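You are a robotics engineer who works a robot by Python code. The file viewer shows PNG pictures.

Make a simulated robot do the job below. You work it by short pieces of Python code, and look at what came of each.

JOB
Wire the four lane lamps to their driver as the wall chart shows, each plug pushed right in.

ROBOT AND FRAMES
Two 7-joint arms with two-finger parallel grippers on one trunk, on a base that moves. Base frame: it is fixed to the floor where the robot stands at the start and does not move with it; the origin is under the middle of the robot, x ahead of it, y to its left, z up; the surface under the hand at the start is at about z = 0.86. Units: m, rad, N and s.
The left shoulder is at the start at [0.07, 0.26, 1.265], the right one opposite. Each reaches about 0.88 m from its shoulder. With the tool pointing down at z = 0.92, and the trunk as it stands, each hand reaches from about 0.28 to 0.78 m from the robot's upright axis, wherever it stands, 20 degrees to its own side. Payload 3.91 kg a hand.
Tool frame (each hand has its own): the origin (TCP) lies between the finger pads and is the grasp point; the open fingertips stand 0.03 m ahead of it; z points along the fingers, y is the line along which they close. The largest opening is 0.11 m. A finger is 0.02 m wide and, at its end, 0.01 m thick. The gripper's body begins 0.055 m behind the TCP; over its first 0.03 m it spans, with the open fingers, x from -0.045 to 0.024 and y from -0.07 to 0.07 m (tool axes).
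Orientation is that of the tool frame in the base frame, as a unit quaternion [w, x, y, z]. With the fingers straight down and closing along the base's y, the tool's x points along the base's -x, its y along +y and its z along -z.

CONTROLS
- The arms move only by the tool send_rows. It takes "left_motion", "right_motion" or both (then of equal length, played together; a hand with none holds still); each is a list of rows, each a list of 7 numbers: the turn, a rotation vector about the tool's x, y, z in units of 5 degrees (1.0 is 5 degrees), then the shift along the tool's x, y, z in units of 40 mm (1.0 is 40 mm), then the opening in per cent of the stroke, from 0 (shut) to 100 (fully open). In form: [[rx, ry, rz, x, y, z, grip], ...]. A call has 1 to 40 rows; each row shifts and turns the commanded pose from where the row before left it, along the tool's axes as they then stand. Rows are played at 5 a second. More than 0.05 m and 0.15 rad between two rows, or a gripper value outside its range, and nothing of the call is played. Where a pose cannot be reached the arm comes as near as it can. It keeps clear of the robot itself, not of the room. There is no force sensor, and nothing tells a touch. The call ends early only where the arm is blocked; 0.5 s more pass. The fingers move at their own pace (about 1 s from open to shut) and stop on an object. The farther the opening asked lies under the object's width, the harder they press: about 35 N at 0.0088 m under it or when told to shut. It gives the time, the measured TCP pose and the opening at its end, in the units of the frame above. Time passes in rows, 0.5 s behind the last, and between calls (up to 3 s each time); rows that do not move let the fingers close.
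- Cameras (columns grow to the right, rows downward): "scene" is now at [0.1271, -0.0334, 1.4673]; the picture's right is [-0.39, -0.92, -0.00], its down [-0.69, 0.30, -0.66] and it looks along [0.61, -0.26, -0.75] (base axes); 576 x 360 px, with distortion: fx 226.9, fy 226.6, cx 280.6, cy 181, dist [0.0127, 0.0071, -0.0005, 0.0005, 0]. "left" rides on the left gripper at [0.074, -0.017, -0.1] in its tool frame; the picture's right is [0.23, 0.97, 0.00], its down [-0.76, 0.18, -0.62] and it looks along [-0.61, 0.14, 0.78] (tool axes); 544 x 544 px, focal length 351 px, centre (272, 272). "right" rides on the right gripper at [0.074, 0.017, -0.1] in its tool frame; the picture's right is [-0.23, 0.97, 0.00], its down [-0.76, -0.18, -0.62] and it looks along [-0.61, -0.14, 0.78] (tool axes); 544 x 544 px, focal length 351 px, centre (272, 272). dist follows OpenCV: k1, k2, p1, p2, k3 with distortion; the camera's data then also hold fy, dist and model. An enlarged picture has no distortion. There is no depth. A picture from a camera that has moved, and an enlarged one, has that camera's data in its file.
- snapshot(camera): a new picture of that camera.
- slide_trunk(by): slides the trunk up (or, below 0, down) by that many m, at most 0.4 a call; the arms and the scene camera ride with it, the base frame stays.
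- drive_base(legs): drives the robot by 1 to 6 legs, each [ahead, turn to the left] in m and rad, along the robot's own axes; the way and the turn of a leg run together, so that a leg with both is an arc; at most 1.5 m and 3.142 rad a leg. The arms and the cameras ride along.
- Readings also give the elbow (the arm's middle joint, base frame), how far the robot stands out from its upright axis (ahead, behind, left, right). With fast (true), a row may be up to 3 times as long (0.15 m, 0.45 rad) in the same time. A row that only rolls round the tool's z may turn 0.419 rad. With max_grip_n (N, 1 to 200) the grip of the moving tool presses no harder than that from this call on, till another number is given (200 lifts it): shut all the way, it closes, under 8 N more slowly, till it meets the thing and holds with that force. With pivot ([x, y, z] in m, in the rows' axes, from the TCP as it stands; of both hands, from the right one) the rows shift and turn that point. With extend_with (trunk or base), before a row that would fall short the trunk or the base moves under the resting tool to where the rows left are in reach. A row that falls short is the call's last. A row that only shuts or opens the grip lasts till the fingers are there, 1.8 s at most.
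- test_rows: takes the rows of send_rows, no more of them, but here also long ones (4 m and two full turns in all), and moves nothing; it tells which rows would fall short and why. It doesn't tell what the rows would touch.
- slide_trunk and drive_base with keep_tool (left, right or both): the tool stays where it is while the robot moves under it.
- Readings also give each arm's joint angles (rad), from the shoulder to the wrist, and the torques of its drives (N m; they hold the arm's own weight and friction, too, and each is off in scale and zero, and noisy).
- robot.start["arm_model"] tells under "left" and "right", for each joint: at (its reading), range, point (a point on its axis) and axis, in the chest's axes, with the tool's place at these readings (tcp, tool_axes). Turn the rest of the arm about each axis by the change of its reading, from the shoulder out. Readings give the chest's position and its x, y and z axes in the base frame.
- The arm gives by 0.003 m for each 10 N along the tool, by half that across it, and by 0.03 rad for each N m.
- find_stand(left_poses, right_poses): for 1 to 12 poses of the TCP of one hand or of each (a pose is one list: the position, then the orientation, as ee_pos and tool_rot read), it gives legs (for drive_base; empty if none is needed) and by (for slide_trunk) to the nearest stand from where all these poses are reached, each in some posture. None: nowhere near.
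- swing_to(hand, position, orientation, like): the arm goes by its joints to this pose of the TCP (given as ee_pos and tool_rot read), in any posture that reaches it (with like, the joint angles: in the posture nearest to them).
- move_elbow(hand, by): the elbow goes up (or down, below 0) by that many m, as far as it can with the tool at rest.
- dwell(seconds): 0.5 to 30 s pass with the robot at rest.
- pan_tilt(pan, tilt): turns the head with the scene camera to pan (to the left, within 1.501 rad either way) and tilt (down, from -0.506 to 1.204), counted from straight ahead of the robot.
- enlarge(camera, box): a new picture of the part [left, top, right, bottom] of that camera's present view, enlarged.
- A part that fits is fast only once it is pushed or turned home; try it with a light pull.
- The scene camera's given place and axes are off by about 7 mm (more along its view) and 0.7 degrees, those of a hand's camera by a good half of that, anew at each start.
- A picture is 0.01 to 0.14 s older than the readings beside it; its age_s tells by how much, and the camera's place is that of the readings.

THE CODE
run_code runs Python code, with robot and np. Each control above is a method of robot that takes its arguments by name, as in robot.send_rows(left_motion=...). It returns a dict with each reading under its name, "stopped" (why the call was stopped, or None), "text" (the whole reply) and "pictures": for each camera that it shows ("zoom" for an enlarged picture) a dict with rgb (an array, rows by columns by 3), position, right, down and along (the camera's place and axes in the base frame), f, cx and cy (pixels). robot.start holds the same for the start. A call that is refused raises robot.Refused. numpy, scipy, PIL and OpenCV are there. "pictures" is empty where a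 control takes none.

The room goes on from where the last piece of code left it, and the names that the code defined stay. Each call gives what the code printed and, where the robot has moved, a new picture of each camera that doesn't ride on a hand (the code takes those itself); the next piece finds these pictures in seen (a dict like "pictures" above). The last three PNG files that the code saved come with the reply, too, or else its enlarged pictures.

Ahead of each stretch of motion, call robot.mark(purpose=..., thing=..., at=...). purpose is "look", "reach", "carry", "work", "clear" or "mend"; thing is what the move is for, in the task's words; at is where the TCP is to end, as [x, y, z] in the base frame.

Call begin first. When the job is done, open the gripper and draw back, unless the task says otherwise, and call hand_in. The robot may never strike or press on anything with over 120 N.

Request:
begin()

```text
The code runs in /workdir/runs/start0.
time_s: 0.0
left_ee_pos: [0.3832, -0.0545, 1.2558]
left_tool_rot: [-0.001, 0.001, 1.0, 0.0]
left_opening: 0.1101
left_joint angles: [2.672, -0.148, -2.082, 1.782, -0.571, 0.915, -2.578]
left_joint torques: [10.62, 13.41, 1.17, -8.47, 0.08, 0.09, 0.03]
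left_elbow: [0.2507, 0.1762, 1.5875]
right_ee_pos: [0.3427, -0.4832, 1.1465]
right_tool_rot: [0.0, -0.001, 1.0, 0.001]
right_opening: 0.1098
right_joint angles: [-0.117, 2.119, 0.176, 2.238, -1.239, 0.442, 2.395]
right_joint torques: [8.25, 14.9, 6.49, -2.38, 0.1, -0.1, -0.08]
right_elbow: [0.1226, -0.5777, 1.4633]
trunk travel left (down, up): [-0.775, 0.165]
robot x, y, heading: [0.0029, 0.0002, 0.0]
stands out: [0.436, 0.284, 0.324, 0.665]
chest position: [0.0004, -0.0013, 1.2649]
chest axes: [[1.0, 0.0, -0.0001], [0.0, 1.0, 0.0003], [0.0001, -0.0003, 1.0]]
head pan, tilt: [-0.405, 0.848]
at 0 s; pictures: scene
```

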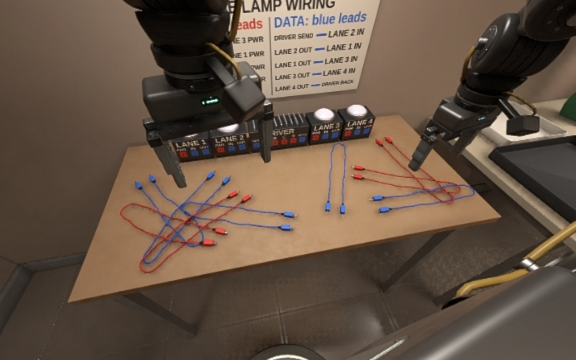

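```python
from PIL import Image
print(robot.start.keys())
print(robot.start['text'] if 'text' in robot.start else '')
print(robot.start['arm_model'])
def save(p,name):
    Image.fromarray(p['rgb']).save(name)
l=robot.snapshot(camera='left'); r=robot.snapshot(camera='right')
save(l['pictures']['left'],'l.png'); save(r['pictures']['right'],'r.png')
z=robot.enlarge(camera='scene',box=[150,0,400,160])
save(z['pictures']['zoom'],'z.png')
print({k:v for k,v in z['pictures']['zoom'].items() if k!='rgb'}, z['pictures']['zoom']['rgb'].shape)
print({k:v for k,v in l['pictures']['left'].items() if k!='rgb'})
print({k:v for k,v in robot.start['pictures']['scene'].items() if k!='rgb'})
print(l.keys())
```

```text
dict_keys(['stopped', 'text', 'time_s', 'left_ee_pos', 'left_tool_rot', 'left_opening', 'left_joint angles', 'left_joint torques', 'left_elbow', 'right_ee_pos', 'right_tool_rot', 'right_opening', 'right_joint angles', 'right_joint torques', 'right_elbow', 'trunk travel left (down, up)', 'robot x, y, heading', 'stands out', 'chest position', 'chest axes', 'head pan, tilt', 'pictures', 'arm_model'])
time_s: 0.0
left_ee_pos: [0.3832, -0.0545, 1.2558]
left_tool_rot: [-0.001, 0.001, 1.0, 0.0]
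left_opening: 0.1101
left_joint angles: [2.672, -0.148, -2.082, 1.782, -0.571, 0.915, -2.578]
left_joint torques: [10.62, 13.41, 1.17, -8.47, 0.08, 0.09, 0.03]
left_elbow: [0.2507, 0.1762, 1.5875]
right_ee_pos: [0.3427, -0.4832, 1.1465]
right_tool_rot: [0.0, -0.001, 1.0, 0.001]
right_opening: 0.1098
right_joint angles: [-0.117, 2.119, 0.176, 2.238, -1.239, 0.442, 2.395]
right_joint torques: [8.25, 14.9, 6.49, -2.38, 0.1, -0.1, -0.08]
right_elbow: [0.1226, -0.5777, 1.4633]
trunk travel left (down, up): [-0.775, 0.165]
robot x, y, heading: [0.0029, 0.0002, 0.0]
stands out: [0.436, 0.284, 0.324, 0.665]
chest position: [0.0004, -0.0013, 1.2649]
chest axes: [[1.0, 0.0, -0.0001], [0.0, 1.0, 0.0003], [0.0001, -0.0003, 1.0]]
head pan, tilt: [-0.405, 0.848]
{'left': {'at': [2.67175, -0.14853, -2.082, 1.78233, -0.57002, 0.9142, -2.57785], 'range': [[-1.15192, 2.96706], [-0.40143, 2.56563], [-2.56563, 2.56563], [0.03491, 2.51327], [-1.46608, 1.46608], [-2.00713, 2.00713], [-3.00197, 3.00197]], 'point': [[0.0699, 0.1881, 0.0], [0.0699, 0.2605, 0.0], [0.1207, 0.2437, 0.1001], [0.251, 0.1778, 0.3233], [0.3309, -0.0208, 0.2285], [0.3828, -0.0536, 0.1811], [0.3827, -0.0536, 0.1261]], 'axis': [[0.0, -1.0, 0.0003], [-0.8917, 0.0001, 0.4527], [-0.4477, 0.1478, -0.8819], [0.8105, 0.4838, -0.3304], [-0.5171, 0.3257, -0.7915], [0.5337, 0.8457, -0.0007], [0.0011, 0.0001, 1.0]], 'slides': [False, False, False, False, False, False, False], 'tcp': [0.3826, -0.0536, -0.0089], 'tool_axes': [[-1.0, -0.0007, 0.0011], [-0.0007, 1.0, -0.0001], [-0.0011, -0.0001, -1.0]]}, 'right': {'at': [-0.11746, 2.11935, 0.17698, 2.23716, -1.23988, 0.44209, 2.39512], 'range': [[-1.15192, 2.96706], [-0.40143, 2.56563], [-2.56563, 2.56563], [0.03491, 2.51327], [-1.46608, 1.46608], [-2.00713, 2.00713], [-3.00197, 3.00197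]], 'point': [[0.0699, -0.1875, 0.0001], [0.0699, -0.2598, 0.0001], [0.0768, -0.3567, 0.059], [0.1238, -0.5798, 0.1972], [0.3172, -0.4597, 0.1424], [0.3416, -0.4823, 0.0723], [0.3416, -0.4823, 0.0173]], 'axis': [[0.0, -1.0, 0.0003], [-0.9931, 0.0, 0.1171], [0.0611, -0.8532, 0.518], [-0.0765, 0.5135, 0.8547], [0.6632, -0.6139, 0.4282], [0.6793, 0.7338, 0.0001], [0.0003, -0.0002, -1.0]], 'slides': [False, False, False, False, False, False, False], 'tcp': [0.3416, -0.4823, -0.1177], 'tool_axes': [[-1.0, 0.0003, -0.0003], [0.0003, 1.0, -0.0002], [0.0003, -0.0002, -1.0]]}}
{'position': array([ 0.1271, -0.0334,  1.4673]), 'right': array([-3.939e-01, -9.192e-01, -2.000e-04]), 'down': array([-0.6892,  0.2955, -0.6616]), 'along': array([ 0.6081, -0.2605, -0.7499]), 'f': 514.0, 'cx': 300.6, 'cy': 405.7, 'age_s': 0.104} (358, 576, 3)
{'position': array([ 0.3089, -0.0712,  1.3568]), 'right': array([-2.288e-01,  9.735e-01,  7.000e-04]), 'down': array([0.762 , 0.1787, 0.6224]), 'along': array([ 0.6058,  0.143 , -0.7827]), 'f': 350.9, 'cx': 272.0, 'cy': 272.0, 'age_s': 0.1}
{'position': array([ 0.1271, -0.0334,  1.4673]), 'right': array([-3.939e-01, -9.192e-01, -2.000e-04]), 'down': array([-0.6892,  0.2955, -0.6616]), 'along': array([ 0.6081, -0.2605, -0.7499]), 'f': 226.9, 'cx': 280.6, 'cy': 181.0, 'fy': 226.6, 'dist': array([ 0.0127,  0.0071, -0.0005,  0.0005,  0.    ]), 'model': 'radial', 'age_s': 0.104}
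dict_keys(['stopped', 'text', 'taken', 'pictures'])
at 0 s; pictures: l.png, r.png, z.png
```

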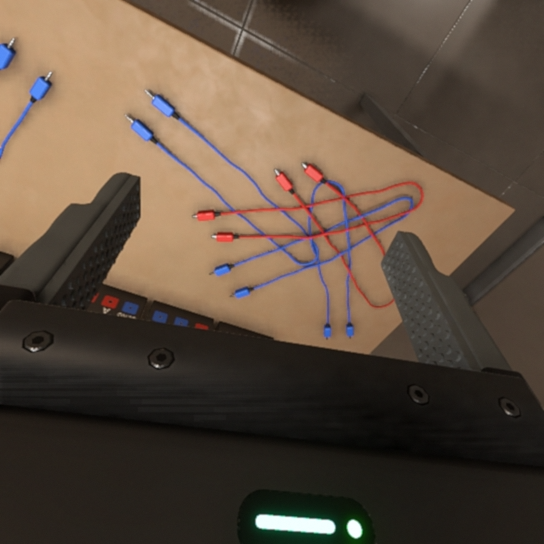

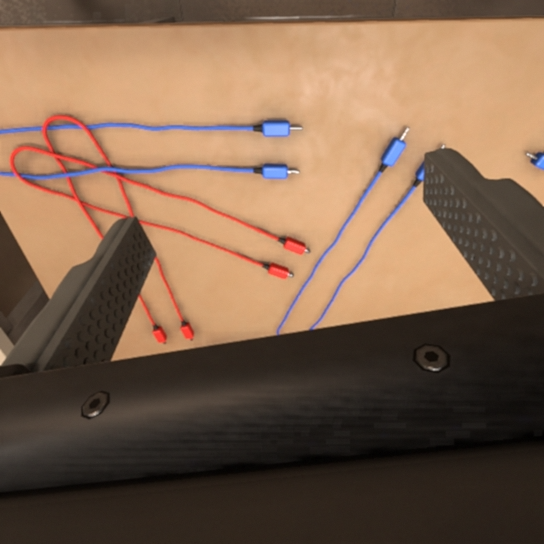

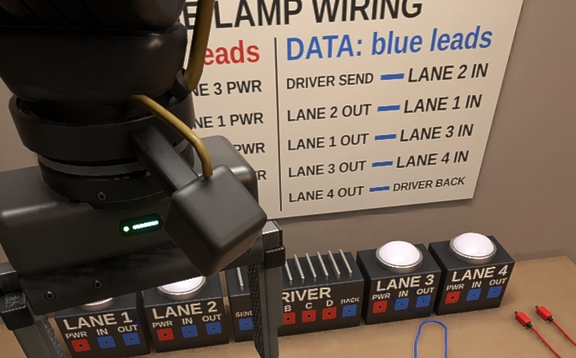

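```python
def zoom(box,name,cam='scene'):
    z=robot.enlarge(camera=cam,box=box)['pictures']['zoom']
    save(z,name); return z
z1=zoom([255,90,385,170],'z1.png')
z2=zoom([100,150,310,285],'z2.png')
z3=zoom([310,120,500,240],'z3.png')
```

```text
at 0 s; pictures: z1.png, z2.png, z3.png
```

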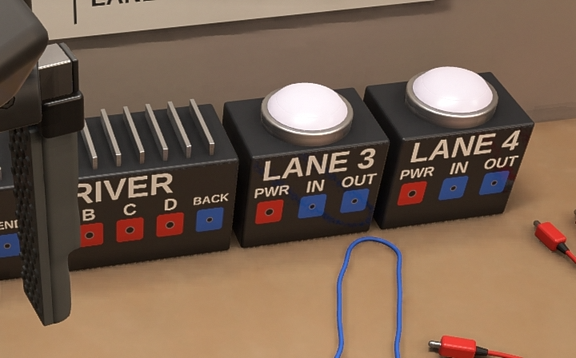

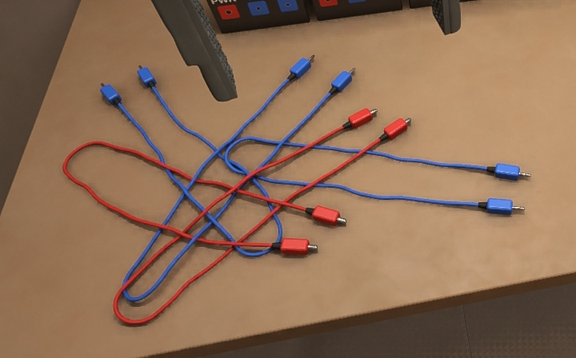

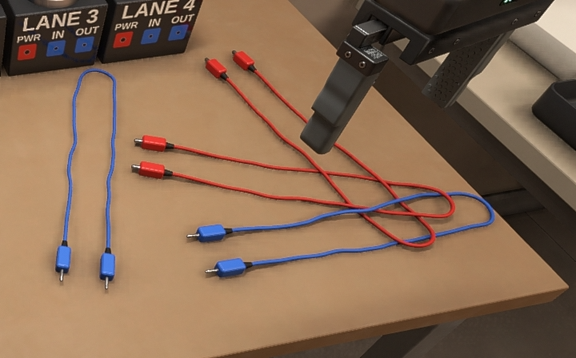

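```python
import cv2
from scipy.spatial.transform import Rotation as Rot
def ray(p,u,v):
    if 'dist' in p and p.get('dist') is not None:
        K=np.array([[p['f'],0,p['cx']],[0,p.get('fy',p['f']),p['cy']],[0,0,1]])
        x,y=cv2.undistortPoints(np.array([[[u,v]]],float),K,np.array(p['dist']))[0,0]
    else:
        x=(u-p['cx'])/p['f']; y=(v-p['cy'])/p['f']
    d=np.array(p['along'])+x*np.array(p['right'])+y*np.array(p['down'])
    return np.array(p['position']),d/np.linalg.norm(d)
def onz(p,u,v,z):
    o,d=ray(p,u,v); return o+d*(z-o[2])/d[2]
def proj(p,X):
    X=np.atleast_2d(np.array(X,float))-np.array(p['position'])
    x=X@np.array(p['right']); y=X@np.array(p['down']); z=X@np.array(p['along'])
    x=x/z;y=y/z
    if 'dist' in p and p.get('dist') is not None:
        k1,k2,p1,p2,k3=p['dist']; r2=x*x+y*y; s=1+k1*r2+k2*r2*r2+k3*r2**3
        x,y=x*s+2*p1*x*y+p2*(r2+2*x*x), y*s+p1*(r2+2*y*y)+2*p2*x*y
    return np.squeeze(np.stack([p['cx']+p['f']*x,p['cy']+p.get('fy',p['f'])*y],-1))
def tri(obs):
    A=np.zeros((3,3));b=np.zeros(3)
    for p,u,v in obs:
        o,d=ray(p,u,v); M=np.eye(3)-np.outer(d,d); A+=M;b+=M@o
    X=np.linalg.solve(A,b)
    return X,[np.round(proj(p,X)-[u,v],1) for p,u,v in obs]
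np.set_printoptions(precision=4,suppress=True,linewidth=160)
S0=robot.start['pictures']['scene']; L0=l['pictures']['left']; R0=r['pictures']['right']
for n,(u,v) in dict(fl=(69,301),fr=(500,217),bl=(128,147),br=(399,115)).items(): print(n,onz(S0,u,v,0.86))
print('box base',onz(z1,241,248,.86),onz(z1,372,232,.86),onz(z1,383,229,.86),onz(z1,505,212,.86),onz(z1,229,251,.86),onz(z1,75,270,.86))
print(tri([(z2,508,172),(L0,141,130)]))
print(tri([(z2,500,207),(L0,163,105)]))
print(tri([(z2,295,246),(L0,313,172)]))
print(tri([(z2,325,216),(L0,284,181)]))
print(tri([(z2,110,94),(L0,350,330)]))
print(tri([(z3,211,233),(R0,274,172)]))
print(tri([(z3,231,268),(R0,276,129)]))
print(tri([(z3,107,265),(R0,394,153),(L0,3,56)]))
print(tri([(z3,153,143),(R0,278,271)]))
print(tri([(z3,215,68),(R0,187,330)]))
```

```text
fl [0.4661 0.3737 0.86  ]
fr [ 0.2171 -0.8064  0.86  ]
bl [1.0351 0.2553 0.86  ]
br [ 0.783  -0.9276  0.86  ]
box base [ 0.7524 -0.4302  0.86  ] [ 0.7243 -0.5552  0.86  ] [ 0.724  -0.5673  0.86  ] [ 0.6996 -0.6901  0.86  ] [ 0.753  -0.4179  0.86  ] [ 0.7846 -0.2766  0.86  ]
(array([ 0.517 , -0.2308,  0.7943]), [array([-0.2,  0.2]), array([-0.3, -0. ])])
(array([ 0.4712, -0.1983,  0.7993]), [array([-0.6,  0.3]), array([-0.6, -0.1])])
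(array([0.5168, 0.0466, 0.8047]), [array([-0.5, -0. ]), array([-0.2, -0.2])])
(array([0.545 , 0.0051, 0.7996]), [array([-0.3,  0. ]), array([-0.2, -0.1])])
(array([0.8676, 0.2479, 0.7973]), [array([-0.7, -0.7]), array([-0.1, -0.6])])
(array([ 0.4159, -0.4969,  0.8791]), [array([-1.4, -2.2]), array([-0.8, -2.6])])
(array([ 0.3712, -0.4851,  0.8803]), [array([-2.3, -2.8]), array([-1.3, -3.6])])
(array([ 0.4312, -0.369 ,  0.8728]), [array([-6.3, -3.3]), array([-1.9,  1.4]), array([-3.2, -7.4])])
(array([ 0.5536, -0.5222,  0.8785]), [array([-0.2, -1. ]), array([-0.1, -1. ])])
(array([ 0.6376, -0.6851,  0.8782]), [array([0.1, 0.3]), array([-0. ,  0.2])])
at 0 s; pictures: none, as the robot has not moved
```

```python
psi=-0.208
A=np.array([np.cos(psi),np.sin(psi),0]);B=np.array([-np.sin(psi),np.cos(psi),0]);Z=np.array([0,0,1.])
def T(X): X=np.array(X); return np.array([X@A,X@B,X[2]])
def W(t): return t[0]*A+t[1]*B+t[2]*Z
def ona(p,u,v,a):
    o,d=ray(p,u,v); return o+d*(a-o@A)/(d@A)
for n,(u,v) in dict(b3l=(241,248),b3r=(372,232),b4l=(383,229),b4r=(505,212),dr=(229,251),dl=(75,270)).items(): print(n,T(onz(z1,u,v,.86)))
for n,(u,v) in dict(B=(90,235),C=(130,230),D=(170,225),BACK=(209,219),P3=(269,212),I3=(312,206),O3=(354,201),P4=(412,193),I4=(453,188),O4=(494,182),top3=(238,160),top4=(533,122),SEND=(8,246)).items(): print(n,T(ona(z1,u,v,.8245)))
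z4=zoom([165,125,261,165],'z4.png')
zr=zoom([240,100,331,191],'zr.png','right')
zr2=zoom([240,215,331,306],'zr2.png','right')
```

```text
b3l [ 0.8251 -0.2656  0.86  ]
b3r [ 0.8234 -0.3937  0.86  ]
b4l [ 0.8256 -0.4055  0.86  ]
b4r [ 0.827  -0.5307  0.86  ]
dr [ 0.8231 -0.2534  0.86  ]
dl [ 0.8248 -0.1086  0.86  ]
B [ 0.8245 -0.1232  0.8984]
C [ 0.8245 -0.1593  0.8983]
D [ 0.8245 -0.1959  0.8982]
BACK [ 0.8245 -0.2318  0.8994]
P3 [ 0.8245 -0.2879  0.8987]
I3 [ 0.8245 -0.3285  0.8993]
O3 [ 0.8245 -0.3688  0.8989]
P4 [ 0.8245 -0.425   0.8997]
I4 [ 0.8245 -0.4654  0.8994]
O4 [ 0.8245 -0.5059  0.9004]
top3 [ 0.8245 -0.253   0.9592]
top4 [ 0.8245 -0.5243  0.9621]
SEND [ 0.8245 -0.0502  0.8977]
at 0 s; pictures: z4.png, zr.png, zr2.png
```

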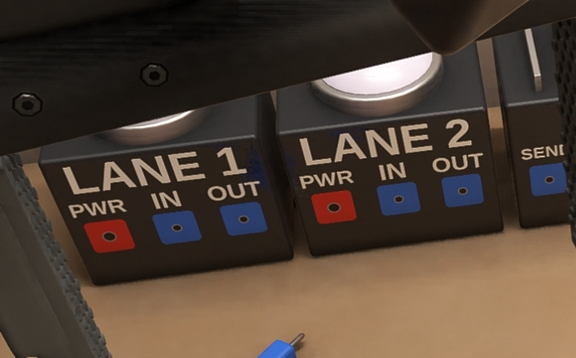

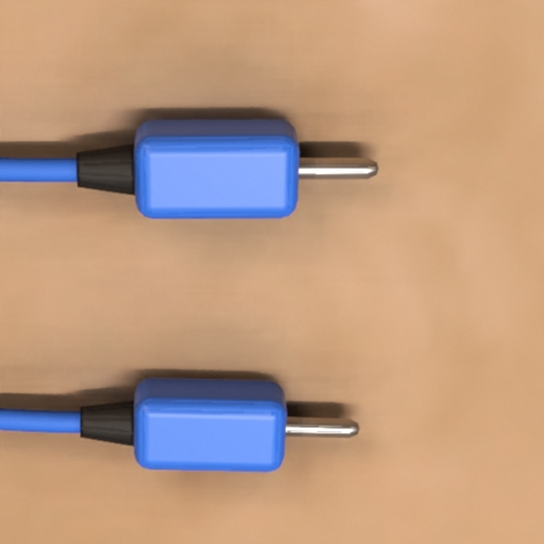

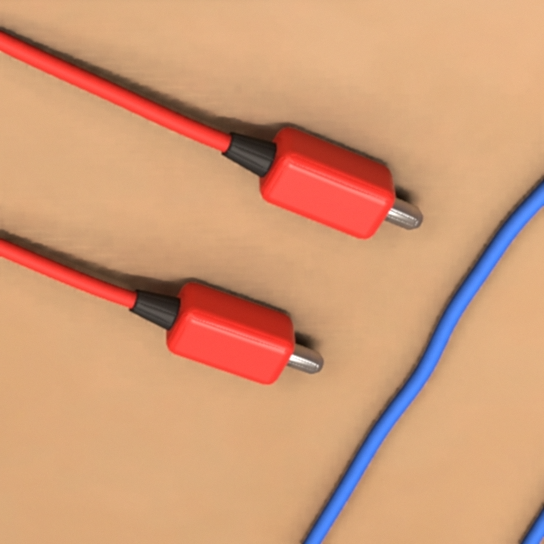

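```python
zc=0.868
def pl(p,tail,tip):
    a=T(onz(p,*tail,zc));b=T(onz(p,*tip,zc));d=b-a
    return a,b,np.degrees(np.arctan2(d[1],d[0])),np.linalg.norm(d)
P={'B1a':(z2,(120,104),(100,83)),'B1b':(z2,(154,88),(141,64)),
'B2a':(z2,(290,78),(314,56)),'B2b':(z2,(331,93),(355,68)),
'R1a':(z2,(343,125),(377,110)),'R1b':(z2,(379,138),(411,119)),
'B3a':(z2,(488,169),(531,175)),'B3b':(z2,(478,205),(524,209)),
'R2a':(z2,(306,211),(347,221)),'R2b':(z2,(272,245),(318,248)),
'B4a':(z3,(65,240),(62,284)),'B4b':(z3,(108,248),(106,291)),
'R3a':(z3,(228,79),(205,57)),'R3b':(z3,(255,71),(232,51)),
'R4a':(z3,(174,147),(134,140)),'R4b':(z3,(172,174),(132,167)),
'B5a':(z3,(233,230),(188,237)),'B5b':(z3,(253,264),(207,272))}
for k,v in P.items(): print(k,*pl(*v))
for n,(u,v) in dict(P1=(109,236),I1=(177,228),O1=(244,219),P2=(334,207),I2=(398,199),O2=(462,190),SEND=(549,180)).items(): print(n,T(ona(z4,u,v,.8245)))
for pts in [[(78,170),(134,170),(298,172),(378,169)]]:
    print([T(onz(zr,u,v,zc)) for u,v in pts])
print([T(onz(zr,u,v,zc+.008)) for u,v in [(215,139),(215,218),(138,178),(297,178)]],T(onz(zr,215,120,.86)))
print([T(onz(zr2,u,v,zc)) for u,v in [(228,146),(272,160),(388,209),(422,220)]])
zoom([105,195,215,280],'a.png');zoom([150,175,260,255],'b.png');zoom([390,155,490,220],'c.png')
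```

```text
B1a [0.7055 0.3592 0.868 ] [0.7487 0.3923 0.868 ] 37.43557919337999 0.05447427393727292
B1b [0.7255 0.3208 0.868 ] [0.7744 0.3451 0.868 ] 26.472102400086293 0.0546725791590741
B2a [0.7086 0.1457 0.868 ] [0.7437 0.1139 0.868 ] -42.13960661502621 0.04739648086209075
B2b [0.6712 0.0928 0.868 ] [0.7099 0.0597 0.868 ] -40.560578478450346 0.050931463985343865
R1a [0.6151 0.0796 0.868 ] [0.6309 0.0362 0.868 ] -70.0473116715405 0.04623220862864401
R1b [0.5863 0.0372 0.868 ] [ 0.608  -0.0046  0.868 ] -62.58207254455904 0.04711877419979889
B3a [ 0.5161 -0.0849  0.868 ] [ 0.4981 -0.1325  0.868 ] -110.66498012191713 0.0508433770807251
B3b [ 0.4713 -0.0644  0.868 ] [ 0.4563 -0.1139  0.868 ] -106.89486376909385 0.05172064179563769
R2a [0.5015 0.1251 0.868 ] [0.48   0.0808 0.868 ] -115.83874128783425 0.049200340685174315
R2b [0.4669 0.1608 0.868 ] [0.4538 0.1126 0.868 ] -105.23725699873123 0.05000150623360322
B4a [ 0.536  -0.2464  0.868 ] [ 0.4825 -0.2245  0.868 ] 157.73310611700052 0.05784954341676505
B4b [ 0.5166 -0.2886  0.868 ] [ 0.4655 -0.2662  0.868 ] 156.36700195845683 0.05581900606959262
R3a [ 0.7517 -0.5543  0.868 ] [ 0.8021 -0.5459  0.868 ] 9.552289991382201 0.05105401934701613
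R3b [ 0.7601 -0.5991  0.868 ] [ 0.8071 -0.5898  0.868 ] 11.162566914895029 0.04795159986033026
R4a [ 0.6455 -0.4258  0.868 ] [ 0.6666 -0.3822  0.868 ] 64.12874310941366 0.04845796372656848
R4b [ 0.604  -0.4038  0.868 ] [ 0.624  -0.3616  0.868 ] 64.66374859349838 0.0467384844946392
B5a [ 0.5126 -0.4338  0.868 ] [ 0.5134 -0.3805  0.868 ] 89.15740399782463 0.05332470782177249
B5b [ 0.4666 -0.4323  0.868 ] [ 0.4667 -0.3795  0.868 ] 89.81904216855804 0.05281823128486684
P1 [0.8245 0.2249 0.8977]
I1 [0.8245 0.1841 0.8972]
O1 [0.8245 0.1432 0.8976]
P2 [0.8245 0.0874 0.898 ]
I2 [0.8245 0.0473 0.8979]
O2 [0.8245 0.0065 0.8986]
SEND [ 0.8245 -0.0494  0.8977]
[array([ 0.4694, -0.4205,  0.868 ]), array([ 0.4696, -0.4108,  0.868 ]), array([ 0.4706, -0.3822,  0.868 ]), array([ 0.4704, -0.3683,  0.868 ])]
[array([ 0.4625, -0.3966,  0.876 ]), array([ 0.4756, -0.3968,  0.876 ]), array([ 0.4686, -0.4099,  0.876 ]), array([ 0.4692, -0.3827,  0.876 ])] [ 0.4638 -0.3965  0.86  ]
[array([ 0.6077, -0.3958,  0.868 ]), array([ 0.6115, -0.3863,  0.868 ]), array([ 0.625 , -0.3607,  0.868 ]), array([ 0.6281, -0.3531,  0.868 ])]
at 0 s; pictures: a.png, b.png, c.png
```

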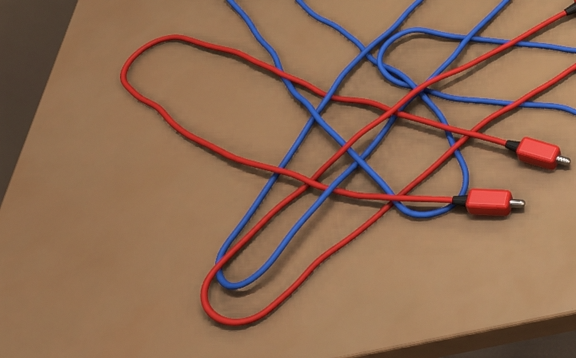

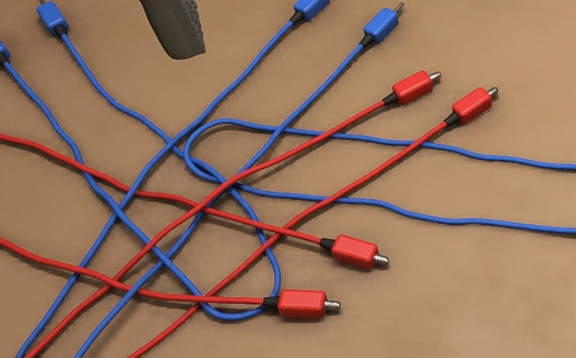

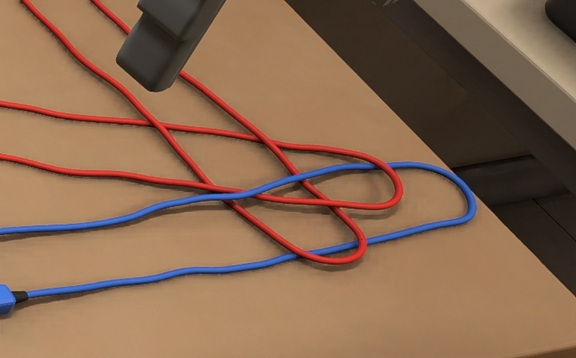

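```python
AM=robot.start['arm_model']
from scipy.optimize import least_squares
def rodr(ax,th):
    x,y,z=ax; K=np.array([[0,-z,y],[z,0,-x],[-y,x,0]]); return np.eye(3)+np.sin(th)*K+(1-np.cos(th))*K@K
MOD={}
for h in AM:
    m=AM[h]; ax=np.array(m['axis']); ax/=np.linalg.norm(ax,axis=1)[:,None]
    U,_,Vt=np.linalg.svd(np.array(m['tool_axes']).T)
    MOD[h]=dict(at=np.array(m['at']),ax=ax,pt=np.array(m['point']),rng=np.array(m['range']),tcp=np.array(m['tcp']),R=U@Vt)
def fk(h,q,full=False):
    m=MOD[h];R=np.eye(3);t=np.zeros(3);axs=[];pts=[]
    for i in range(7):
        axs.append(R@m['ax'][i]);pts.append(R@m['pt'][i]+t)
        Ri=rodr(m['ax'][i],q[i]-m['at'][i]); ti=m['pt'][i]-Ri@m['pt'][i]
        t=R@ti+t;R=R@Ri
    p=R@m['tcp']+t;Rt=R@m['R']
    if full:
        axs=np.array(axs);pts=np.array(pts)
        J=np.vstack([np.cross(axs,p-pts).T,axs.T])
        return p,Rt,J,pts
    return p,Rt
def ik(h,p,R,q0,it=120,center=0.02):
    m=MOD[h];q=np.array(q0,float);lo,hi=m['rng'].T;mid=(lo+hi)/2;half=(hi-lo)/2
    for k in range(it):
        pp,RR,J,_=fk(h,q,True)
        e=np.r_[p-pp,0.3*Rot.from_matrix(R@RR.T).as_rotvec()];J=J*np.array([1,1,1,.3,.3,.3])[:,None]
        Jp=J.T@np.linalg.inv(J@J.T+1e-4*np.eye(6))
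        g=-((q-mid)/half)**5*center*5 if k<it-15 else np.zeros(7)
        dq=Jp@e+(np.eye(7)-Jp@J)@g
        s=np.abs(dq).max()
        if s>0.3:dq*=0.3/s
        q=np.clip(q+dq,lo+0.01,hi-0.01)
    pp,RR,J,pts=fk(h,q,True)
    err=np.linalg.norm(np.r_[p-pp,0.3*Rot.from_matrix(R@RR.T).as_rotvec()])
    return q,err,np.minimum(q-lo,hi-q).min(),pts
def toolR(yaw,tilt):
    # yaw: base heading of the plug's pin (rad); tilt: fingers lean toward the pin
    f=np.array([np.cos(yaw),np.sin(yaw),0]);y=np.array([-np.sin(yaw),np.cos(yaw),0])
    z=f*np.sin(tilt)-Z*np.cos(tilt);x=np.cross(y,z)
    return np.stack([x,y,z],1)
def quat(R):
    x,y,z,w=Rot.from_matrix(R).as_quat();return [float(w),float(x),float(y),float(z)]
def unq(q): return Rot.from_quat([q[1],q[2],q[3],q[0]]).as_matrix()
print(fk('left',MOD['left']['at']),toolR(0,0))
for h in MOD: print(h,fk(h,np.zeros(7),True)[3], fk(h,np.zeros(7)))
zoom([130,190,226,250],'a.png');zoom([400,160,496,220],'c.png');zoom([290,170,390,270],'b.png','left')
```

```text
(array([ 0.3826, -0.0536, -0.0089]), array([[-1.    , -0.0007, -0.0011],
       [-0.0007,  1.    , -0.0001],
       [ 0.0011, -0.0001, -1.    ]])) [[-1. -0.  0.]
 [ 0.  1.  0.]
 [-0.  0. -1.]]
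left [[ 0.0699  0.1881  0.    ]
 [ 0.0699  0.2605 -0.    ]
 [ 0.0699  0.2604 -0.1135]
 [ 0.101   0.2603 -0.3785]
 [ 0.07    0.2603 -0.6105]
 [ 0.07    0.2602 -0.6881]
 [ 0.0701  0.2602 -0.7431]] (array([ 0.0702,  0.2602, -0.8781]), array([[-1.    ,  0.0001,  0.0002],
       [ 0.0001,  1.    , -0.0005],
       [-0.0002, -0.0005, -1.    ]]))
right [[ 0.0699 -0.1875  0.0001]
 [ 0.0699 -0.2598  0.0001]
 [ 0.0699 -0.2599 -0.1135]
 [ 0.1009 -0.2599 -0.3783]
 [ 0.0698 -0.26   -0.6104]
 [ 0.0698 -0.26   -0.688 ]
 [ 0.0698 -0.26   -0.743 ]] (array([ 0.0698, -0.26  , -0.878 ]), array([[-1.    , -0.    ,  0.0001],
       [-0.    ,  1.    , -0.0002],
       [-0.0001, -0.0002, -1.    ]]))
at 0 s; pictures: a.png, c.png, b.png
```

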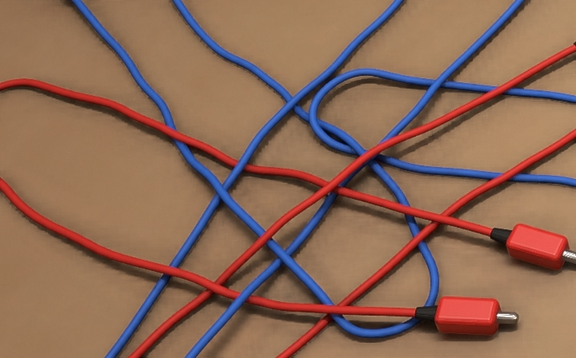

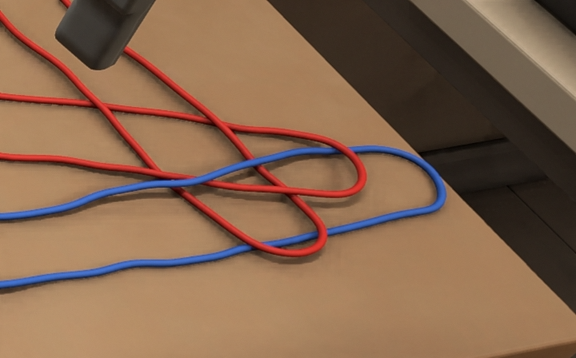

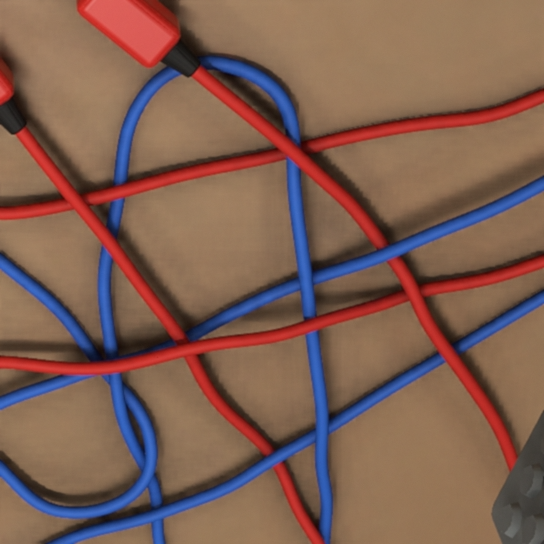

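```python
TILT=np.radians(20)
SOCK=dict(P1=.2249,I1=.1841,O1=.1432,P2=.0874,I2=.0473,O2=.0065,SEND=-.0497,A=-.087,B=-.1232,C=-.1593,D=-.1959,BACK=-.2318,P3=-.2879,I3=-.3285,O3=-.3688,P4=-.425,I4=-.4654,O4=-.5059)
PL={k:((pl(*v)[0]+pl(*v)[1])/2,np.radians(pl(*v)[2])) for k,v in P.items()}
rng=np.random.default_rng(0)
def sols(h,p,R,n=8):
    out=[]
    lo,hi=MOD[h]['rng'].T
    for i in range(n):
        q0=lo+(hi-lo)*rng.uniform(.15,.85,7) if i else MOD[h]['at']
        q,e,m,pts=ik(h,p,R,q0,60)
        if e<2e-3 and not any(np.abs(q-o[0]).max()<0.5 for o in out): out.append((q,m,pts[3]))
    return out
ch=np.array([0.13,-0.04,1.265])
for h,names in dict(left=['P1','O2','SEND','D','I3'],right=['A','P3','O4']).items():
    for n in names:
        R=toolR(0,TILT);p=np.array([.8245-.018,SOCK[n],.90])-R[:,2]*.022-ch
        print(h,n)
        for s in sols(h,p,R): print('   ',np.round(s[0],2),round(s[1],2),np.round(s[2],2))
for h,names in dict(left=['B1a','B2a','R1a','B3b','R2a'],right=['B3a','B4a','R3b','R4a','B5b']).items():
    for n in names:
        R=toolR(PL[n][1],TILT);p=PL[n][0]-R[:,2]*.022-ch
        print(h,n)
        for s in sols(h,p,R): print('   ',np.round(s[0],2),round(s[1],2),np.round(s[2],2))
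```

```text
left P1
    [ 1.43  0.52 -1.64  1.29 -1.14 -0.32  2.29] 0.33 [ 0.41  0.42 -0.05]
    [ 0.7  -0.04  0.28  1.35 -0.89 -1.74  0.64] 0.27 [ 0.34  0.25 -0.27]
left O2
    [ 1.47  0.01 -1.75  1.   -1.17 -0.28  2.55] 0.29 [ 0.45  0.23 -0.04]
    [ 0.81 -0.27 -0.54  1.05  1.05 -1.59 -0.45] 0.13 [ 0.35  0.14 -0.23]
left SEND
    [ 0.81 -0.33 -0.56  1.    0.7  -1.56 -0.07] 0.07 [ 0.34  0.12 -0.22]
    [ 1.35 -0.15 -1.41  0.72 -1.26 -0.54  2.3 ] 0.2 [ 0.43  0.18 -0.08]
left D
left I3
right A
    [ 1.49  0.01 -1.8   1.01 -1.15 -0.25  2.57] 0.32 [ 0.45 -0.23 -0.04]
    [ 0.81 -0.29 -0.52  1.03  1.11 -1.58 -0.52] 0.11 [ 0.35 -0.14 -0.23]
right P3
    [ 1.38  0.49 -1.53  1.27 -1.2  -0.38  2.27] 0.26 [ 0.41 -0.41 -0.06]
    [ 0.7   0.04 -0.3   1.35  0.92 -1.74 -0.64] 0.26 [ 0.34 -0.26 -0.27]
right O4
    [ 1.37  0.8  -1.53  1.06 -1.07 -0.15  1.79] 0.39 [ 0.35 -0.51 -0.05]
    [ 1.09  0.72 -0.79  0.95 -1.31 -0.56  1.49] 0.15 [ 0.34 -0.49 -0.12]
    [ 0.82  0.16  0.23  1.11  0.95 -1.62 -1.23] 0.38 [ 0.36 -0.33 -0.23]
    [ 0.74  0.17  0.3   1.22  0.43 -1.65 -0.77] 0.35 [ 0.34 -0.33 -0.25]
left B1a
    [ 0.53  0.37 -0.35  1.53  1.02 -1.83 -0.12] 0.17 [ 0.27  0.39 -0.29]
    [ 0.5   0.12  0.36  1.57 -0.77 -1.8   0.99] 0.2 [ 0.27  0.32 -0.31]
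    [ 1.21  0.79 -1.37  1.46 -1.37 -0.58  2.81] 0.1 [ 0.34  0.51 -0.1 ]
    [ 0.45  0.29 -0.11  1.6   0.44 -1.78  0.25] 0.22 [ 0.26  0.36 -0.31]
    [ 1.43 -0.38  1.78  1.54  0.98 -0.29 -2.01] 0.03 [ 0.43  0.15 -0.06]
left B2a
    [ 1.26  0.55 -1.48  1.55 -1.13 -0.33  1.71] 0.33 [ 0.39  0.43 -0.1 ]
left R1a
    [ 1.28  0.5  -1.6   1.84 -1.11 -0.3   1.57] 0.35 [ 0.4   0.42 -0.1 ]
left B3b
    [ 1.34  0.09 -1.78  1.98 -1.08 -0.29  1.49] 0.38 [ 0.44  0.26 -0.09]
left R2a
    [ 1.31  0.64 -1.72  2.15 -1.12 -0.15  0.97] 0.34 [ 0.38  0.46 -0.09]
right B3a
    [ 1.64 -0.17 -2.15  1.77 -1.25  0.18 -0.89] 0.22 [ 0.44 -0.17  0.01]
right B4a
    [ 1.48  0.58 -1.92  1.96 -1.17  0.13  0.17] 0.3 [ 0.4  -0.44 -0.04]
right R3b
    [ 0.94  0.24  0.61  0.83  0.94 -1.44 -1.74] 0.53 [ 0.38 -0.37 -0.19]
    [ 1.37  0.86 -1.71  0.84 -0.92  0.15  1.42] 0.55 [ 0.33 -0.53 -0.06]
    [ 0.92  0.65 -0.01  0.62 -1.23 -0.93  0.57] 0.23 [ 0.33 -0.49 -0.16]
    [ 1.18  0.23  1.06  0.62  1.23 -0.96 -2.26] 0.24 [ 0.41 -0.37 -0.12]
    [ 1.03  0.75 -0.54  0.61 -1.24 -0.53  0.83] 0.23 [ 0.33 -0.51 -0.13]
right R4a
    [ 1.62 -0.06  2.16  1.6   1.29 -0.13  2.05] 0.17 [ 0.45 -0.26  0.  ]
    [ 1.04  0.99 -1.18  1.62 -1.22 -0.09  0.96] 0.24 [ 0.28 -0.56 -0.11]
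right B5b
    [-1.08  2.15  0.15  2.18 -0.3  -0.03  0.82] 0.07 [ 0.27 -0.57  0.07]
    [ 0.98  1.33 -1.38  2.17 -1.07 -0.07  0.74] 0.35 [ 0.17 -0.62 -0.06]
    [ 1.69  0.1   2.29  2.16  1.17 -0.08  0.97] 0.27 [ 0.44 -0.32  0.03]
at 0 s; pictures: none, as the robot has not moved
```

```python
zoom([130,240,450,360],'a.png');zoom([400,40,576,300],'b.png')
QF=np.array([1.35,.5,-1.6,1.5,-1.13,-.3,1.9])
def marg(h,p,R,ch):
    q,e,m,pts=ik(h,p-ch,R,QF,50)
    return (m if e<1e-3 else -e*10),q
for a0,b0,zz in [(.13,-.04,1.265),(.16,-.04,1.265),(.16,-.08,1.265),(.16,-.08,1.2),(.16,-.08,1.33),(.19,-.08,1.265),(.16,0,1.265)]:
    ch=np.array([a0,b0,zz]);s=''
    for h,names in dict(left=['P1','SEND','B','C','D'],right=['A','O4']).items():
        for n in names:
            R=toolR(0,TILT);m,q=marg(h,np.array([.8245-.018,SOCK[n],.90])-R[:,2]*.022,R,ch); s+=f' {h[0]}{n}:{m:.2f}/{q[3]:.1f}'
    for h,names in dict(left=['B1a','B3b','R2b'],right=['B3a','B4b','R3b','B5b']).items():
        for n in names:
            R=toolR(PL[n][1],TILT);m,q=marg(h,PL[n][0]-R[:,2]*.022,R,ch); s+=f' {h[0]}{n}:{m:.2f}/{q[3]:.1f}'
    print(ch,s)
print(onz(S0,285,346,0.3),onz(S0,285,346,1.3),onz(S0,285,346,0.86))
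```

```text
[ 0.13  -0.04   1.265]  lP1:0.27/1.3 lSEND:0.20/0.7 lB:0.05/0.4 lC:-0.38/0.5 lD:-1.33/0.3 rA:0.18/0.9 rO4:0.39/1.1 lB1a:0.15/1.5 lB3b:0.40/2.0 lR2b:0.21/2.3 rB3a:-8.43/1.9 rB4b:0.29/2.0 rR3b:0.48/0.8 rB5b:0.34/2.2
[ 0.16  -0.04   1.265]  lP1:0.26/1.4 lSEND:0.13/0.9 lB:0.08/0.6 lC:-0.22/0.4 lD:-0.78/0.5 rA:0.14/1.1 rO4:0.38/1.2 lB1a:0.06/1.6 lB3b:0.39/2.1 lR2b:0.12/2.4 rB3a:-8.27/1.9 rB4b:0.29/2.1 rR3b:0.49/1.0 rB5b:0.26/2.2
[ 0.16  -0.08   1.265]  lP1:0.28/1.4 lSEND:0.14/1.1 lB:0.14/0.8 lC:0.09/0.6 lD:-0.20/0.4 rA:0.13/1.0 rO4:0.36/1.3 lB1a:0.18/1.6 lB3b:0.36/2.2 lR2b:0.12/2.4 rB3a:-8.32/1.8 rB4b:0.31/2.1 rR3b:0.48/1.2 rB5b:0.19/2.3
[ 0.16 -0.08  1.2 ]  lP1:0.23/1.5 lSEND:0.12/1.2 lB:0.08/0.9 lC:0.08/0.7 lD:-0.48/0.4 rA:0.10/1.1 rO4:0.27/1.4 lB1a:0.07/1.7 lB3b:0.24/2.3 lR2b:-0.12/2.5 rB3a:-8.32/1.9 rB4b:0.26/2.3 rR3b:0.37/1.2 rB5b:0.06/2.4
[ 0.16 -0.08  1.33]  lP1:0.38/1.3 lSEND:0.24/1.0 lB:0.20/0.7 lC:0.08/0.5 lD:-0.06/0.5 rA:0.25/0.9 rO4:0.47/1.2 lB1a:0.29/1.4 lB3b:0.40/2.0 lR2b:0.29/2.2 rB3a:-1.24/1.7 rB4b:0.33/2.0 rR3b:0.60/1.0 rB5b:0.35/2.2
[ 0.19  -0.08   1.265]  lP1:0.27/1.6 lSEND:0.12/1.3 lB:0.09/1.0 lC:0.10/0.8 lD:0.02/0.6 rA:0.11/1.2 rO4:0.35/1.5 lB1a:0.11/1.7 lB3b:0.28/2.2 lR2b:0.04/2.5 rB3a:-8.60/1.9 rB4b:0.28/2.2 rR3b:0.49/1.3 rB5b:0.12/2.4
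[0.16  0.    1.265]  lP1:0.24/1.4 lSEND:0.15/0.8 lB:-0.27/0.4 lC:-0.85/0.5 lD:-1.69/0.4 rA:0.16/1.2 rO4:0.40/1.1 lB1a:-0.14/1.6 lB3b:0.36/2.0 lR2b:0.14/2.4 rB3a:-7.74/2.0 rB4b:0.27/2.1 rR3b:0.49/0.8 rB5b:0.35/2.2
[ 0.2245 -0.0946  0.3   ] [ 0.1411 -0.0422  1.3   ] [ 0.1778 -0.0652  0.86  ]
at 0 s; pictures: a.png, b.png
```

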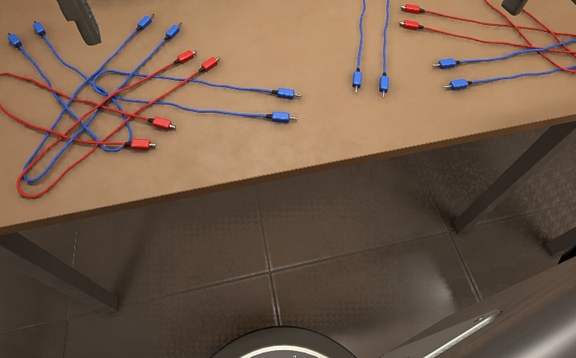

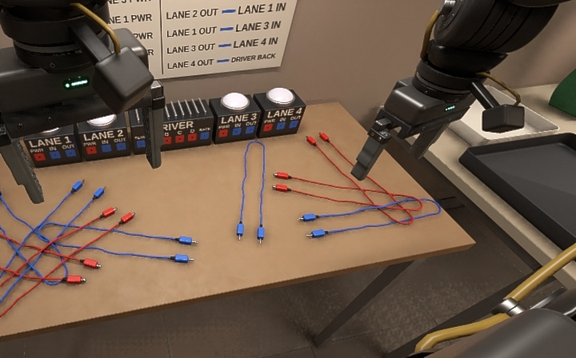

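```python
TILT=np.radians(15)
def Rz(a): return rodr(Z,a)
def evalstand(a0,b0,hd,zz,verbose=True):
    ch=np.array([a0,b0,zz]);s='';Rb=Rz(hd).T;ms=[]
    def mg(h,p,R,q0=QF):
        q,e,m,pts=ik(h,Rb@(p-ch),Rb@R,q0,50); return (m if e<1e-3 else -e*10),q
    for h,names in dict(left=['P1','B','C','D'],right=['A','O4']).items():
        for n in names:
            R=toolR(0,TILT);m,q=mg(h,np.array([.8245-.018,SOCK[n],.90])-R[:,2]*.027,R); s+=f' {h[0]}{n}:{m:.2f}/{q[3]:.1f}'
    for h,names in dict(left=['B1a','B3b','R2b'],right=['B3a','B4b','B5b']).items():
        for n in names:
            q0=QF.copy()
            if h=='right' and n=='B3a': q0=np.array([1.64,-.17,-2.15,1.77,-1.25,.18,-.89])
            R=toolR(PL[n][1],TILT);m,q=mg(h,PL[n][0]-R[:,2]*.027,R,q0); s+=f' {h[0]}{n}:{m:.2f}/{q[3]:.1f}'
    print(ch,hd,s)
for c in [(.16,-.08,0,1.33),(.18,-.08,0,1.33),(.18,-.10,0,1.33),(.18,-.12,0,1.33),(.18,-.08,-.1,1.33),(.18,-.04,-.15,1.33),(.18,-.0,-.2,1.33),(.18,-.1,0,1.37),(.20,-.1,0,1.37),(.18,-.1,0,1.265)]: evalstand(*c)
R=toolR(np.radians(-41),TILT)
print(ik('left',np.array([.45,.22,1.07-1.265]),R,QF))
```

```text
[ 0.16 -0.08  1.33] 0  lP1:0.31/1.2 lB:0.12/0.5 lC:0.06/0.4 lD:-0.39/0.4 rA:0.21/0.8 rO4:0.39/1.1 lB1a:0.25/1.4 lB3b:0.35/2.0 lR2b:0.25/2.3 rB3a:0.18/1.7 rB4b:0.32/2.1 rB5b:0.30/2.2
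[ 0.18 -0.08  1.33] 0  lP1:0.31/1.4 lB:0.18/0.7 lC:0.05/0.4 lD:-0.14/0.5 rA:0.17/0.9 rO4:0.38/1.2 lB1a:0.25/1.5 lB3b:0.34/2.1 lR2b:0.20/2.3 rB3a:0.17/1.7 rB4b:0.31/2.1 rB5b:0.26/2.3
[ 0.18 -0.1   1.33] 0  lP1:0.32/1.3 lB:0.19/0.8 lC:0.13/0.6 lD:0.02/0.4 rA:0.18/0.8 rO4:0.37/1.3 lB1a:0.28/1.4 lB3b:0.35/2.1 lR2b:0.20/2.3 rB3a:0.13/1.7 rB4b:0.32/2.1 rB5b:0.23/2.3
[ 0.18 -0.12  1.33] 0  lP1:0.33/1.3 lB:0.17/0.9 lC:0.20/0.7 lD:0.06/0.5 rA:0.20/0.7 rO4:0.36/1.3 lB1a:0.30/1.4 lB3b:0.35/2.1 lR2b:0.21/2.3 rB3a:0.08/1.6 rB4b:0.32/2.1 rB5b:0.21/2.3
[ 0.18 -0.08  1.33] -0.1  lP1:0.31/1.5 lB:0.14/0.9 lC:0.18/0.7 lD:0.10/0.5 rA:0.17/0.7 rO4:0.37/1.1 lB1a:0.27/1.6 lB3b:0.34/2.1 lR2b:0.13/2.4 rB3a:0.08/1.6 rB4b:0.32/2.0 rB5b:0.31/2.2
[ 0.18 -0.04  1.33] -0.15  lP1:0.29/1.5 lB:0.14/0.8 lC:0.18/0.6 lD:0.07/0.4 rA:0.20/0.7 rO4:0.39/0.9 lB1a:0.12/1.7 lB3b:0.34/2.1 lR2b:0.10/2.4 rB3a:0.13/1.7 rB4b:0.31/2.0 rB5b:0.40/2.1
[ 0.18 -0.    1.33] -0.2  lP1:0.26/1.6 lB:0.16/0.7 lC:0.12/0.4 lD:0.05/0.5 rA:0.23/0.7 rO4:0.41/0.6 lB1a:-0.07/1.7 lB3b:0.33/2.0 lR2b:0.09/2.4 rB3a:0.19/1.8 rB4b:0.30/1.9 rB5b:0.44/2.0
[ 0.18 -0.1   1.37] 0  lP1:0.38/1.3 lB:0.23/0.7 lC:0.10/0.5 lD:0.03/0.5 rA:0.26/0.7 rO4:0.44/1.2 lB1a:0.36/1.3 lB3b:0.36/2.0 lR2b:0.32/2.2 rB3a:0.13/1.6 rB4b:0.34/2.0 rB5b:0.34/2.2
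[ 0.2  -0.1   1.37] 0  lP1:0.37/1.4 lB:0.24/0.8 lC:0.16/0.6 lD:0.04/0.4 rA:0.23/0.9 rO4:0.44/1.3 lB1a:0.36/1.4 lB3b:0.35/2.0 lR2b:0.27/2.2 rB3a:0.12/1.6 rB4b:0.33/2.1 rB5b:0.30/2.2
[ 0.18  -0.1    1.265] 0  lP1:0.25/1.5 lB:0.10/0.9 lC:0.10/0.7 lD:-0.07/0.4 rA:0.10/1.0 rO4:0.28/1.4 lB1a:0.19/1.6 lB3b:0.26/2.3 lR2b:0.03/2.5 rB3a:0.12/1.8 rB4b:0.25/2.3 rB5b:0.06/2.5
(array([ 1.9729,  0.7283, -1.8873,  2.2988, -1.1657, -0.0018,  2.4177]), np.float64(1.3960328456342743e-16), np.float64(0.2144495528394006), array([[ 0.0699,  0.1881,  0.    ],
       [ 0.0699,  0.2605, -0.    ],
       [ 0.1479,  0.336 ,  0.0332],
       [ 0.3516,  0.4904,  0.1093],
       [ 0.3979,  0.2655,  0.0635],
       [ 0.4129,  0.2523, -0.0115],
       [ 0.4236,  0.2429, -0.0646]]))
at 0 s; pictures: none, as the robot has not moved
```

```python
print([T(onz(S0,u,v,0.0)) for u,v in [(0,308),(35,275),(95,250)]])
R=toolR(np.radians(-41),TILT)
pr=np.array([.50,.20,1.02])
q,e,m,pts=ik('left',pr-[0,0,1.265],R,QF);print(q,e,m,pts[3])
q0=MOD['left']['at']
for s in np.linspace(0,1,9):
    p_,R_,J_,pts=fk('left',q0+(q-q0)*s,True);print(p_+[0,0,1.265],R_[:,2],pts[3]+[0,0,1.265])
robot.mark(purpose='reach',thing='blue lead in the left heap',at=pr.tolist())
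res=robot.swing_to(hand='left',position=pr.tolist(),orientation=quat(R),like=q.tolist())
print(res['text'])
zc1=zoom([150,0,390,150],'a.png')
L1=robot.snapshot(camera='left')['pictures']['left'];save(L1,'l.png')
```

```text
[array([0.774 , 1.4737, 0.    ]), array([0.9352, 1.3852, 0.    ]), array([1.0364, 1.0879, 0.    ])]
[ 1.7905  0.6472 -1.8551  2.0748 -1.1546 -0.0874  2.2662] 1.2965258651983954e-16 0.3114466915972285 [0.384  0.4649 0.0612]
[ 0.3826 -0.0536  1.2561] [-0.0011 -0.0001 -1.    ] [0.251  0.1778 1.5883]
[ 0.4072 -0.0384  1.2409] [ 0.0017 -0.093  -0.9957] [0.2883 0.2146 1.5722]
[ 0.4318 -0.0185  1.2214] [ 0.0148 -0.168  -0.9857] [0.3219 0.2518 1.5489]
[0.455  0.0064 1.197 ] [ 0.0374 -0.223  -0.9741] [0.3503 0.2891 1.5194]
[0.4754 0.0362 1.1679] [ 0.0672 -0.2564 -0.9642] [0.3725 0.3262 1.4848]
[0.4913 0.0708 1.1345] [ 0.1013 -0.2674 -0.9582] [0.3873 0.3627 1.4466]
[0.5015 0.1099 1.0978] [ 0.1362 -0.2561 -0.957 ] [0.3943 0.3982 1.4063]
[0.5047 0.1532 1.0591] [ 0.1686 -0.223  -0.9601] [0.3932 0.4324 1.3656]
[0.5  0.2  1.02] [ 0.1953 -0.1698 -0.9659] [0.384  0.4649 1.3262]
time_s: 5.6
left_ee_pos: [0.5001, 0.2003, 1.0204]
left_tool_rot: [0.123, 0.347, 0.929, -0.046]
left_opening: 0.1101
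left_joint angles: [1.806, 0.644, -1.883, 2.079, -1.133, -0.089, 2.271]
left_joint torques: [16.79, -0.08, 4.99, -0.39, 0.46, -0.14, 0.0]
left_elbow: [0.3818, 0.4646, 1.3281]
right_ee_pos: [0.3429, -0.4836, 1.1462]
right_tool_rot: [0.0, -0.001, 1.0, 0.001]
right_opening: 0.1098
right_joint angles: [-0.119, 2.117, 0.176, 2.236, -1.239, 0.44, 2.395]
right_joint torques: [8.05, 15.59, 6.56, -2.68, 0.14, -0.08, -0.07]
right_elbow: [0.122, -0.5803, 1.4611]
trunk travel left (down, up): [-0.775, 0.165]
robot x, y, heading: [0.0029, 0.0002, 0.0]
stands out: [0.555, 0.284, 0.537, 0.665]
chest position: [0.0012, 0.0006, 1.2659]
chest axes: [[1.0, 0.0, -0.0002], [0.0, 1.0, 0.0004], [0.0002, -0.0004, 1.0]]
head pan, tilt: [-0.405, 0.848]
at 6 s; pictures: scene, a.png, l.png
```

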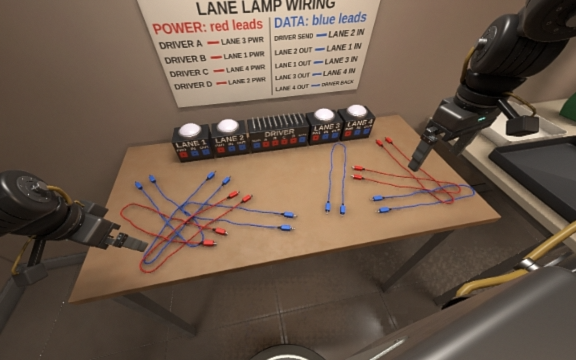

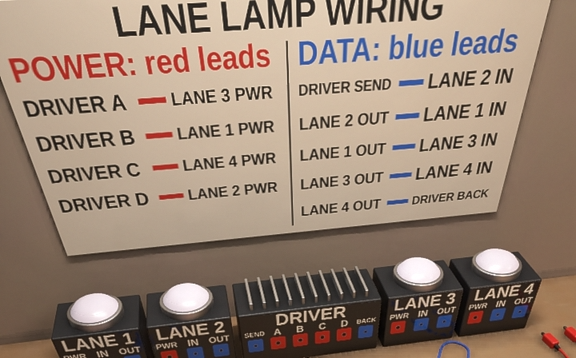

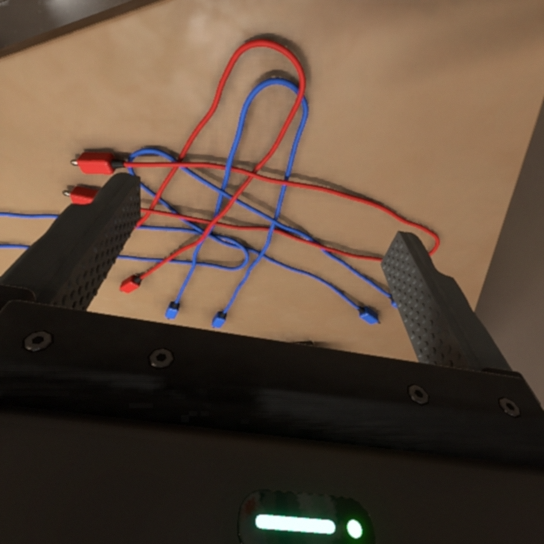

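```python
print({k:v for k,v in res.items() if k not in('text','pictures')})
S1=seen['scene']
zoom([145,10,275,100],'a.png');zoom([265,5,385,100],'b.png')
ZS1=[robot.enlarge(camera='scene',box=b)['pictures']['zoom'] for b in ([165,120,261,180],[232,108,328,168],[295,97,391,157])]
Image.fromarray(np.vstack([z['rgb'] for z in ZS1])).save('c.png')
print([(z['f'],z['cx'],z['cy'],z['rgb'].shape) for z in ZS1])
ZL1=[robot.enlarge(camera='left',box=b)['pictures']['zoom'] for b in ([150,255,241,346],[100,240,191,331],[320,260,411,351],[50,130,141,221])]
```

```text
{'stopped': None, 'time_s': 5.6, 'left_ee_pos': [0.5001, 0.2003, 1.0204], 'left_tool_rot': [0.123, 0.347, 0.929, -0.046], 'left_opening': 0.1101, 'left_joint angles': [1.806, 0.644, -1.883, 2.079, -1.133, -0.089, 2.271], 'left_joint torques': [16.79, -0.08, 4.99, -0.39, 0.46, -0.14, 0.0], 'left_elbow': [0.3818, 0.4646, 1.3281], 'right_ee_pos': [0.3429, -0.4836, 1.1462], 'right_tool_rot': [0.0, -0.001, 1.0, 0.001], 'right_opening': 0.1098, 'right_joint angles': [-0.119, 2.117, 0.176, 2.236, -1.239, 0.44, 2.395], 'right_joint torques': [8.05, 15.59, 6.56, -2.68, 0.14, -0.08, -0.07], 'right_elbow': [0.122, -0.5803, 1.4611], 'trunk travel left (down, up)': [-0.775, 0.165], 'robot x, y, heading': [0.0029, 0.0002, 0.0], 'stands out': [0.555, 0.284, 0.537, 0.665], 'chest position': [0.0012, 0.0006, 1.2659], 'chest axes': [[1.0, 0.0, -0.0002], [0.0, 1.0, 0.0004], [0.0002, -0.0004, 1.0]], 'head pan, tilt': [-0.405, 0.848]}
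[(1355.3, 690.5, 364.1, (358, 576, 3)), (1355.3, 291.5, 435.8, (358, 576, 3)), (1355.3, -83.2, 500.9, (358, 576, 3))]
at 6 s; pictures: a.png, b.png, c.png
```

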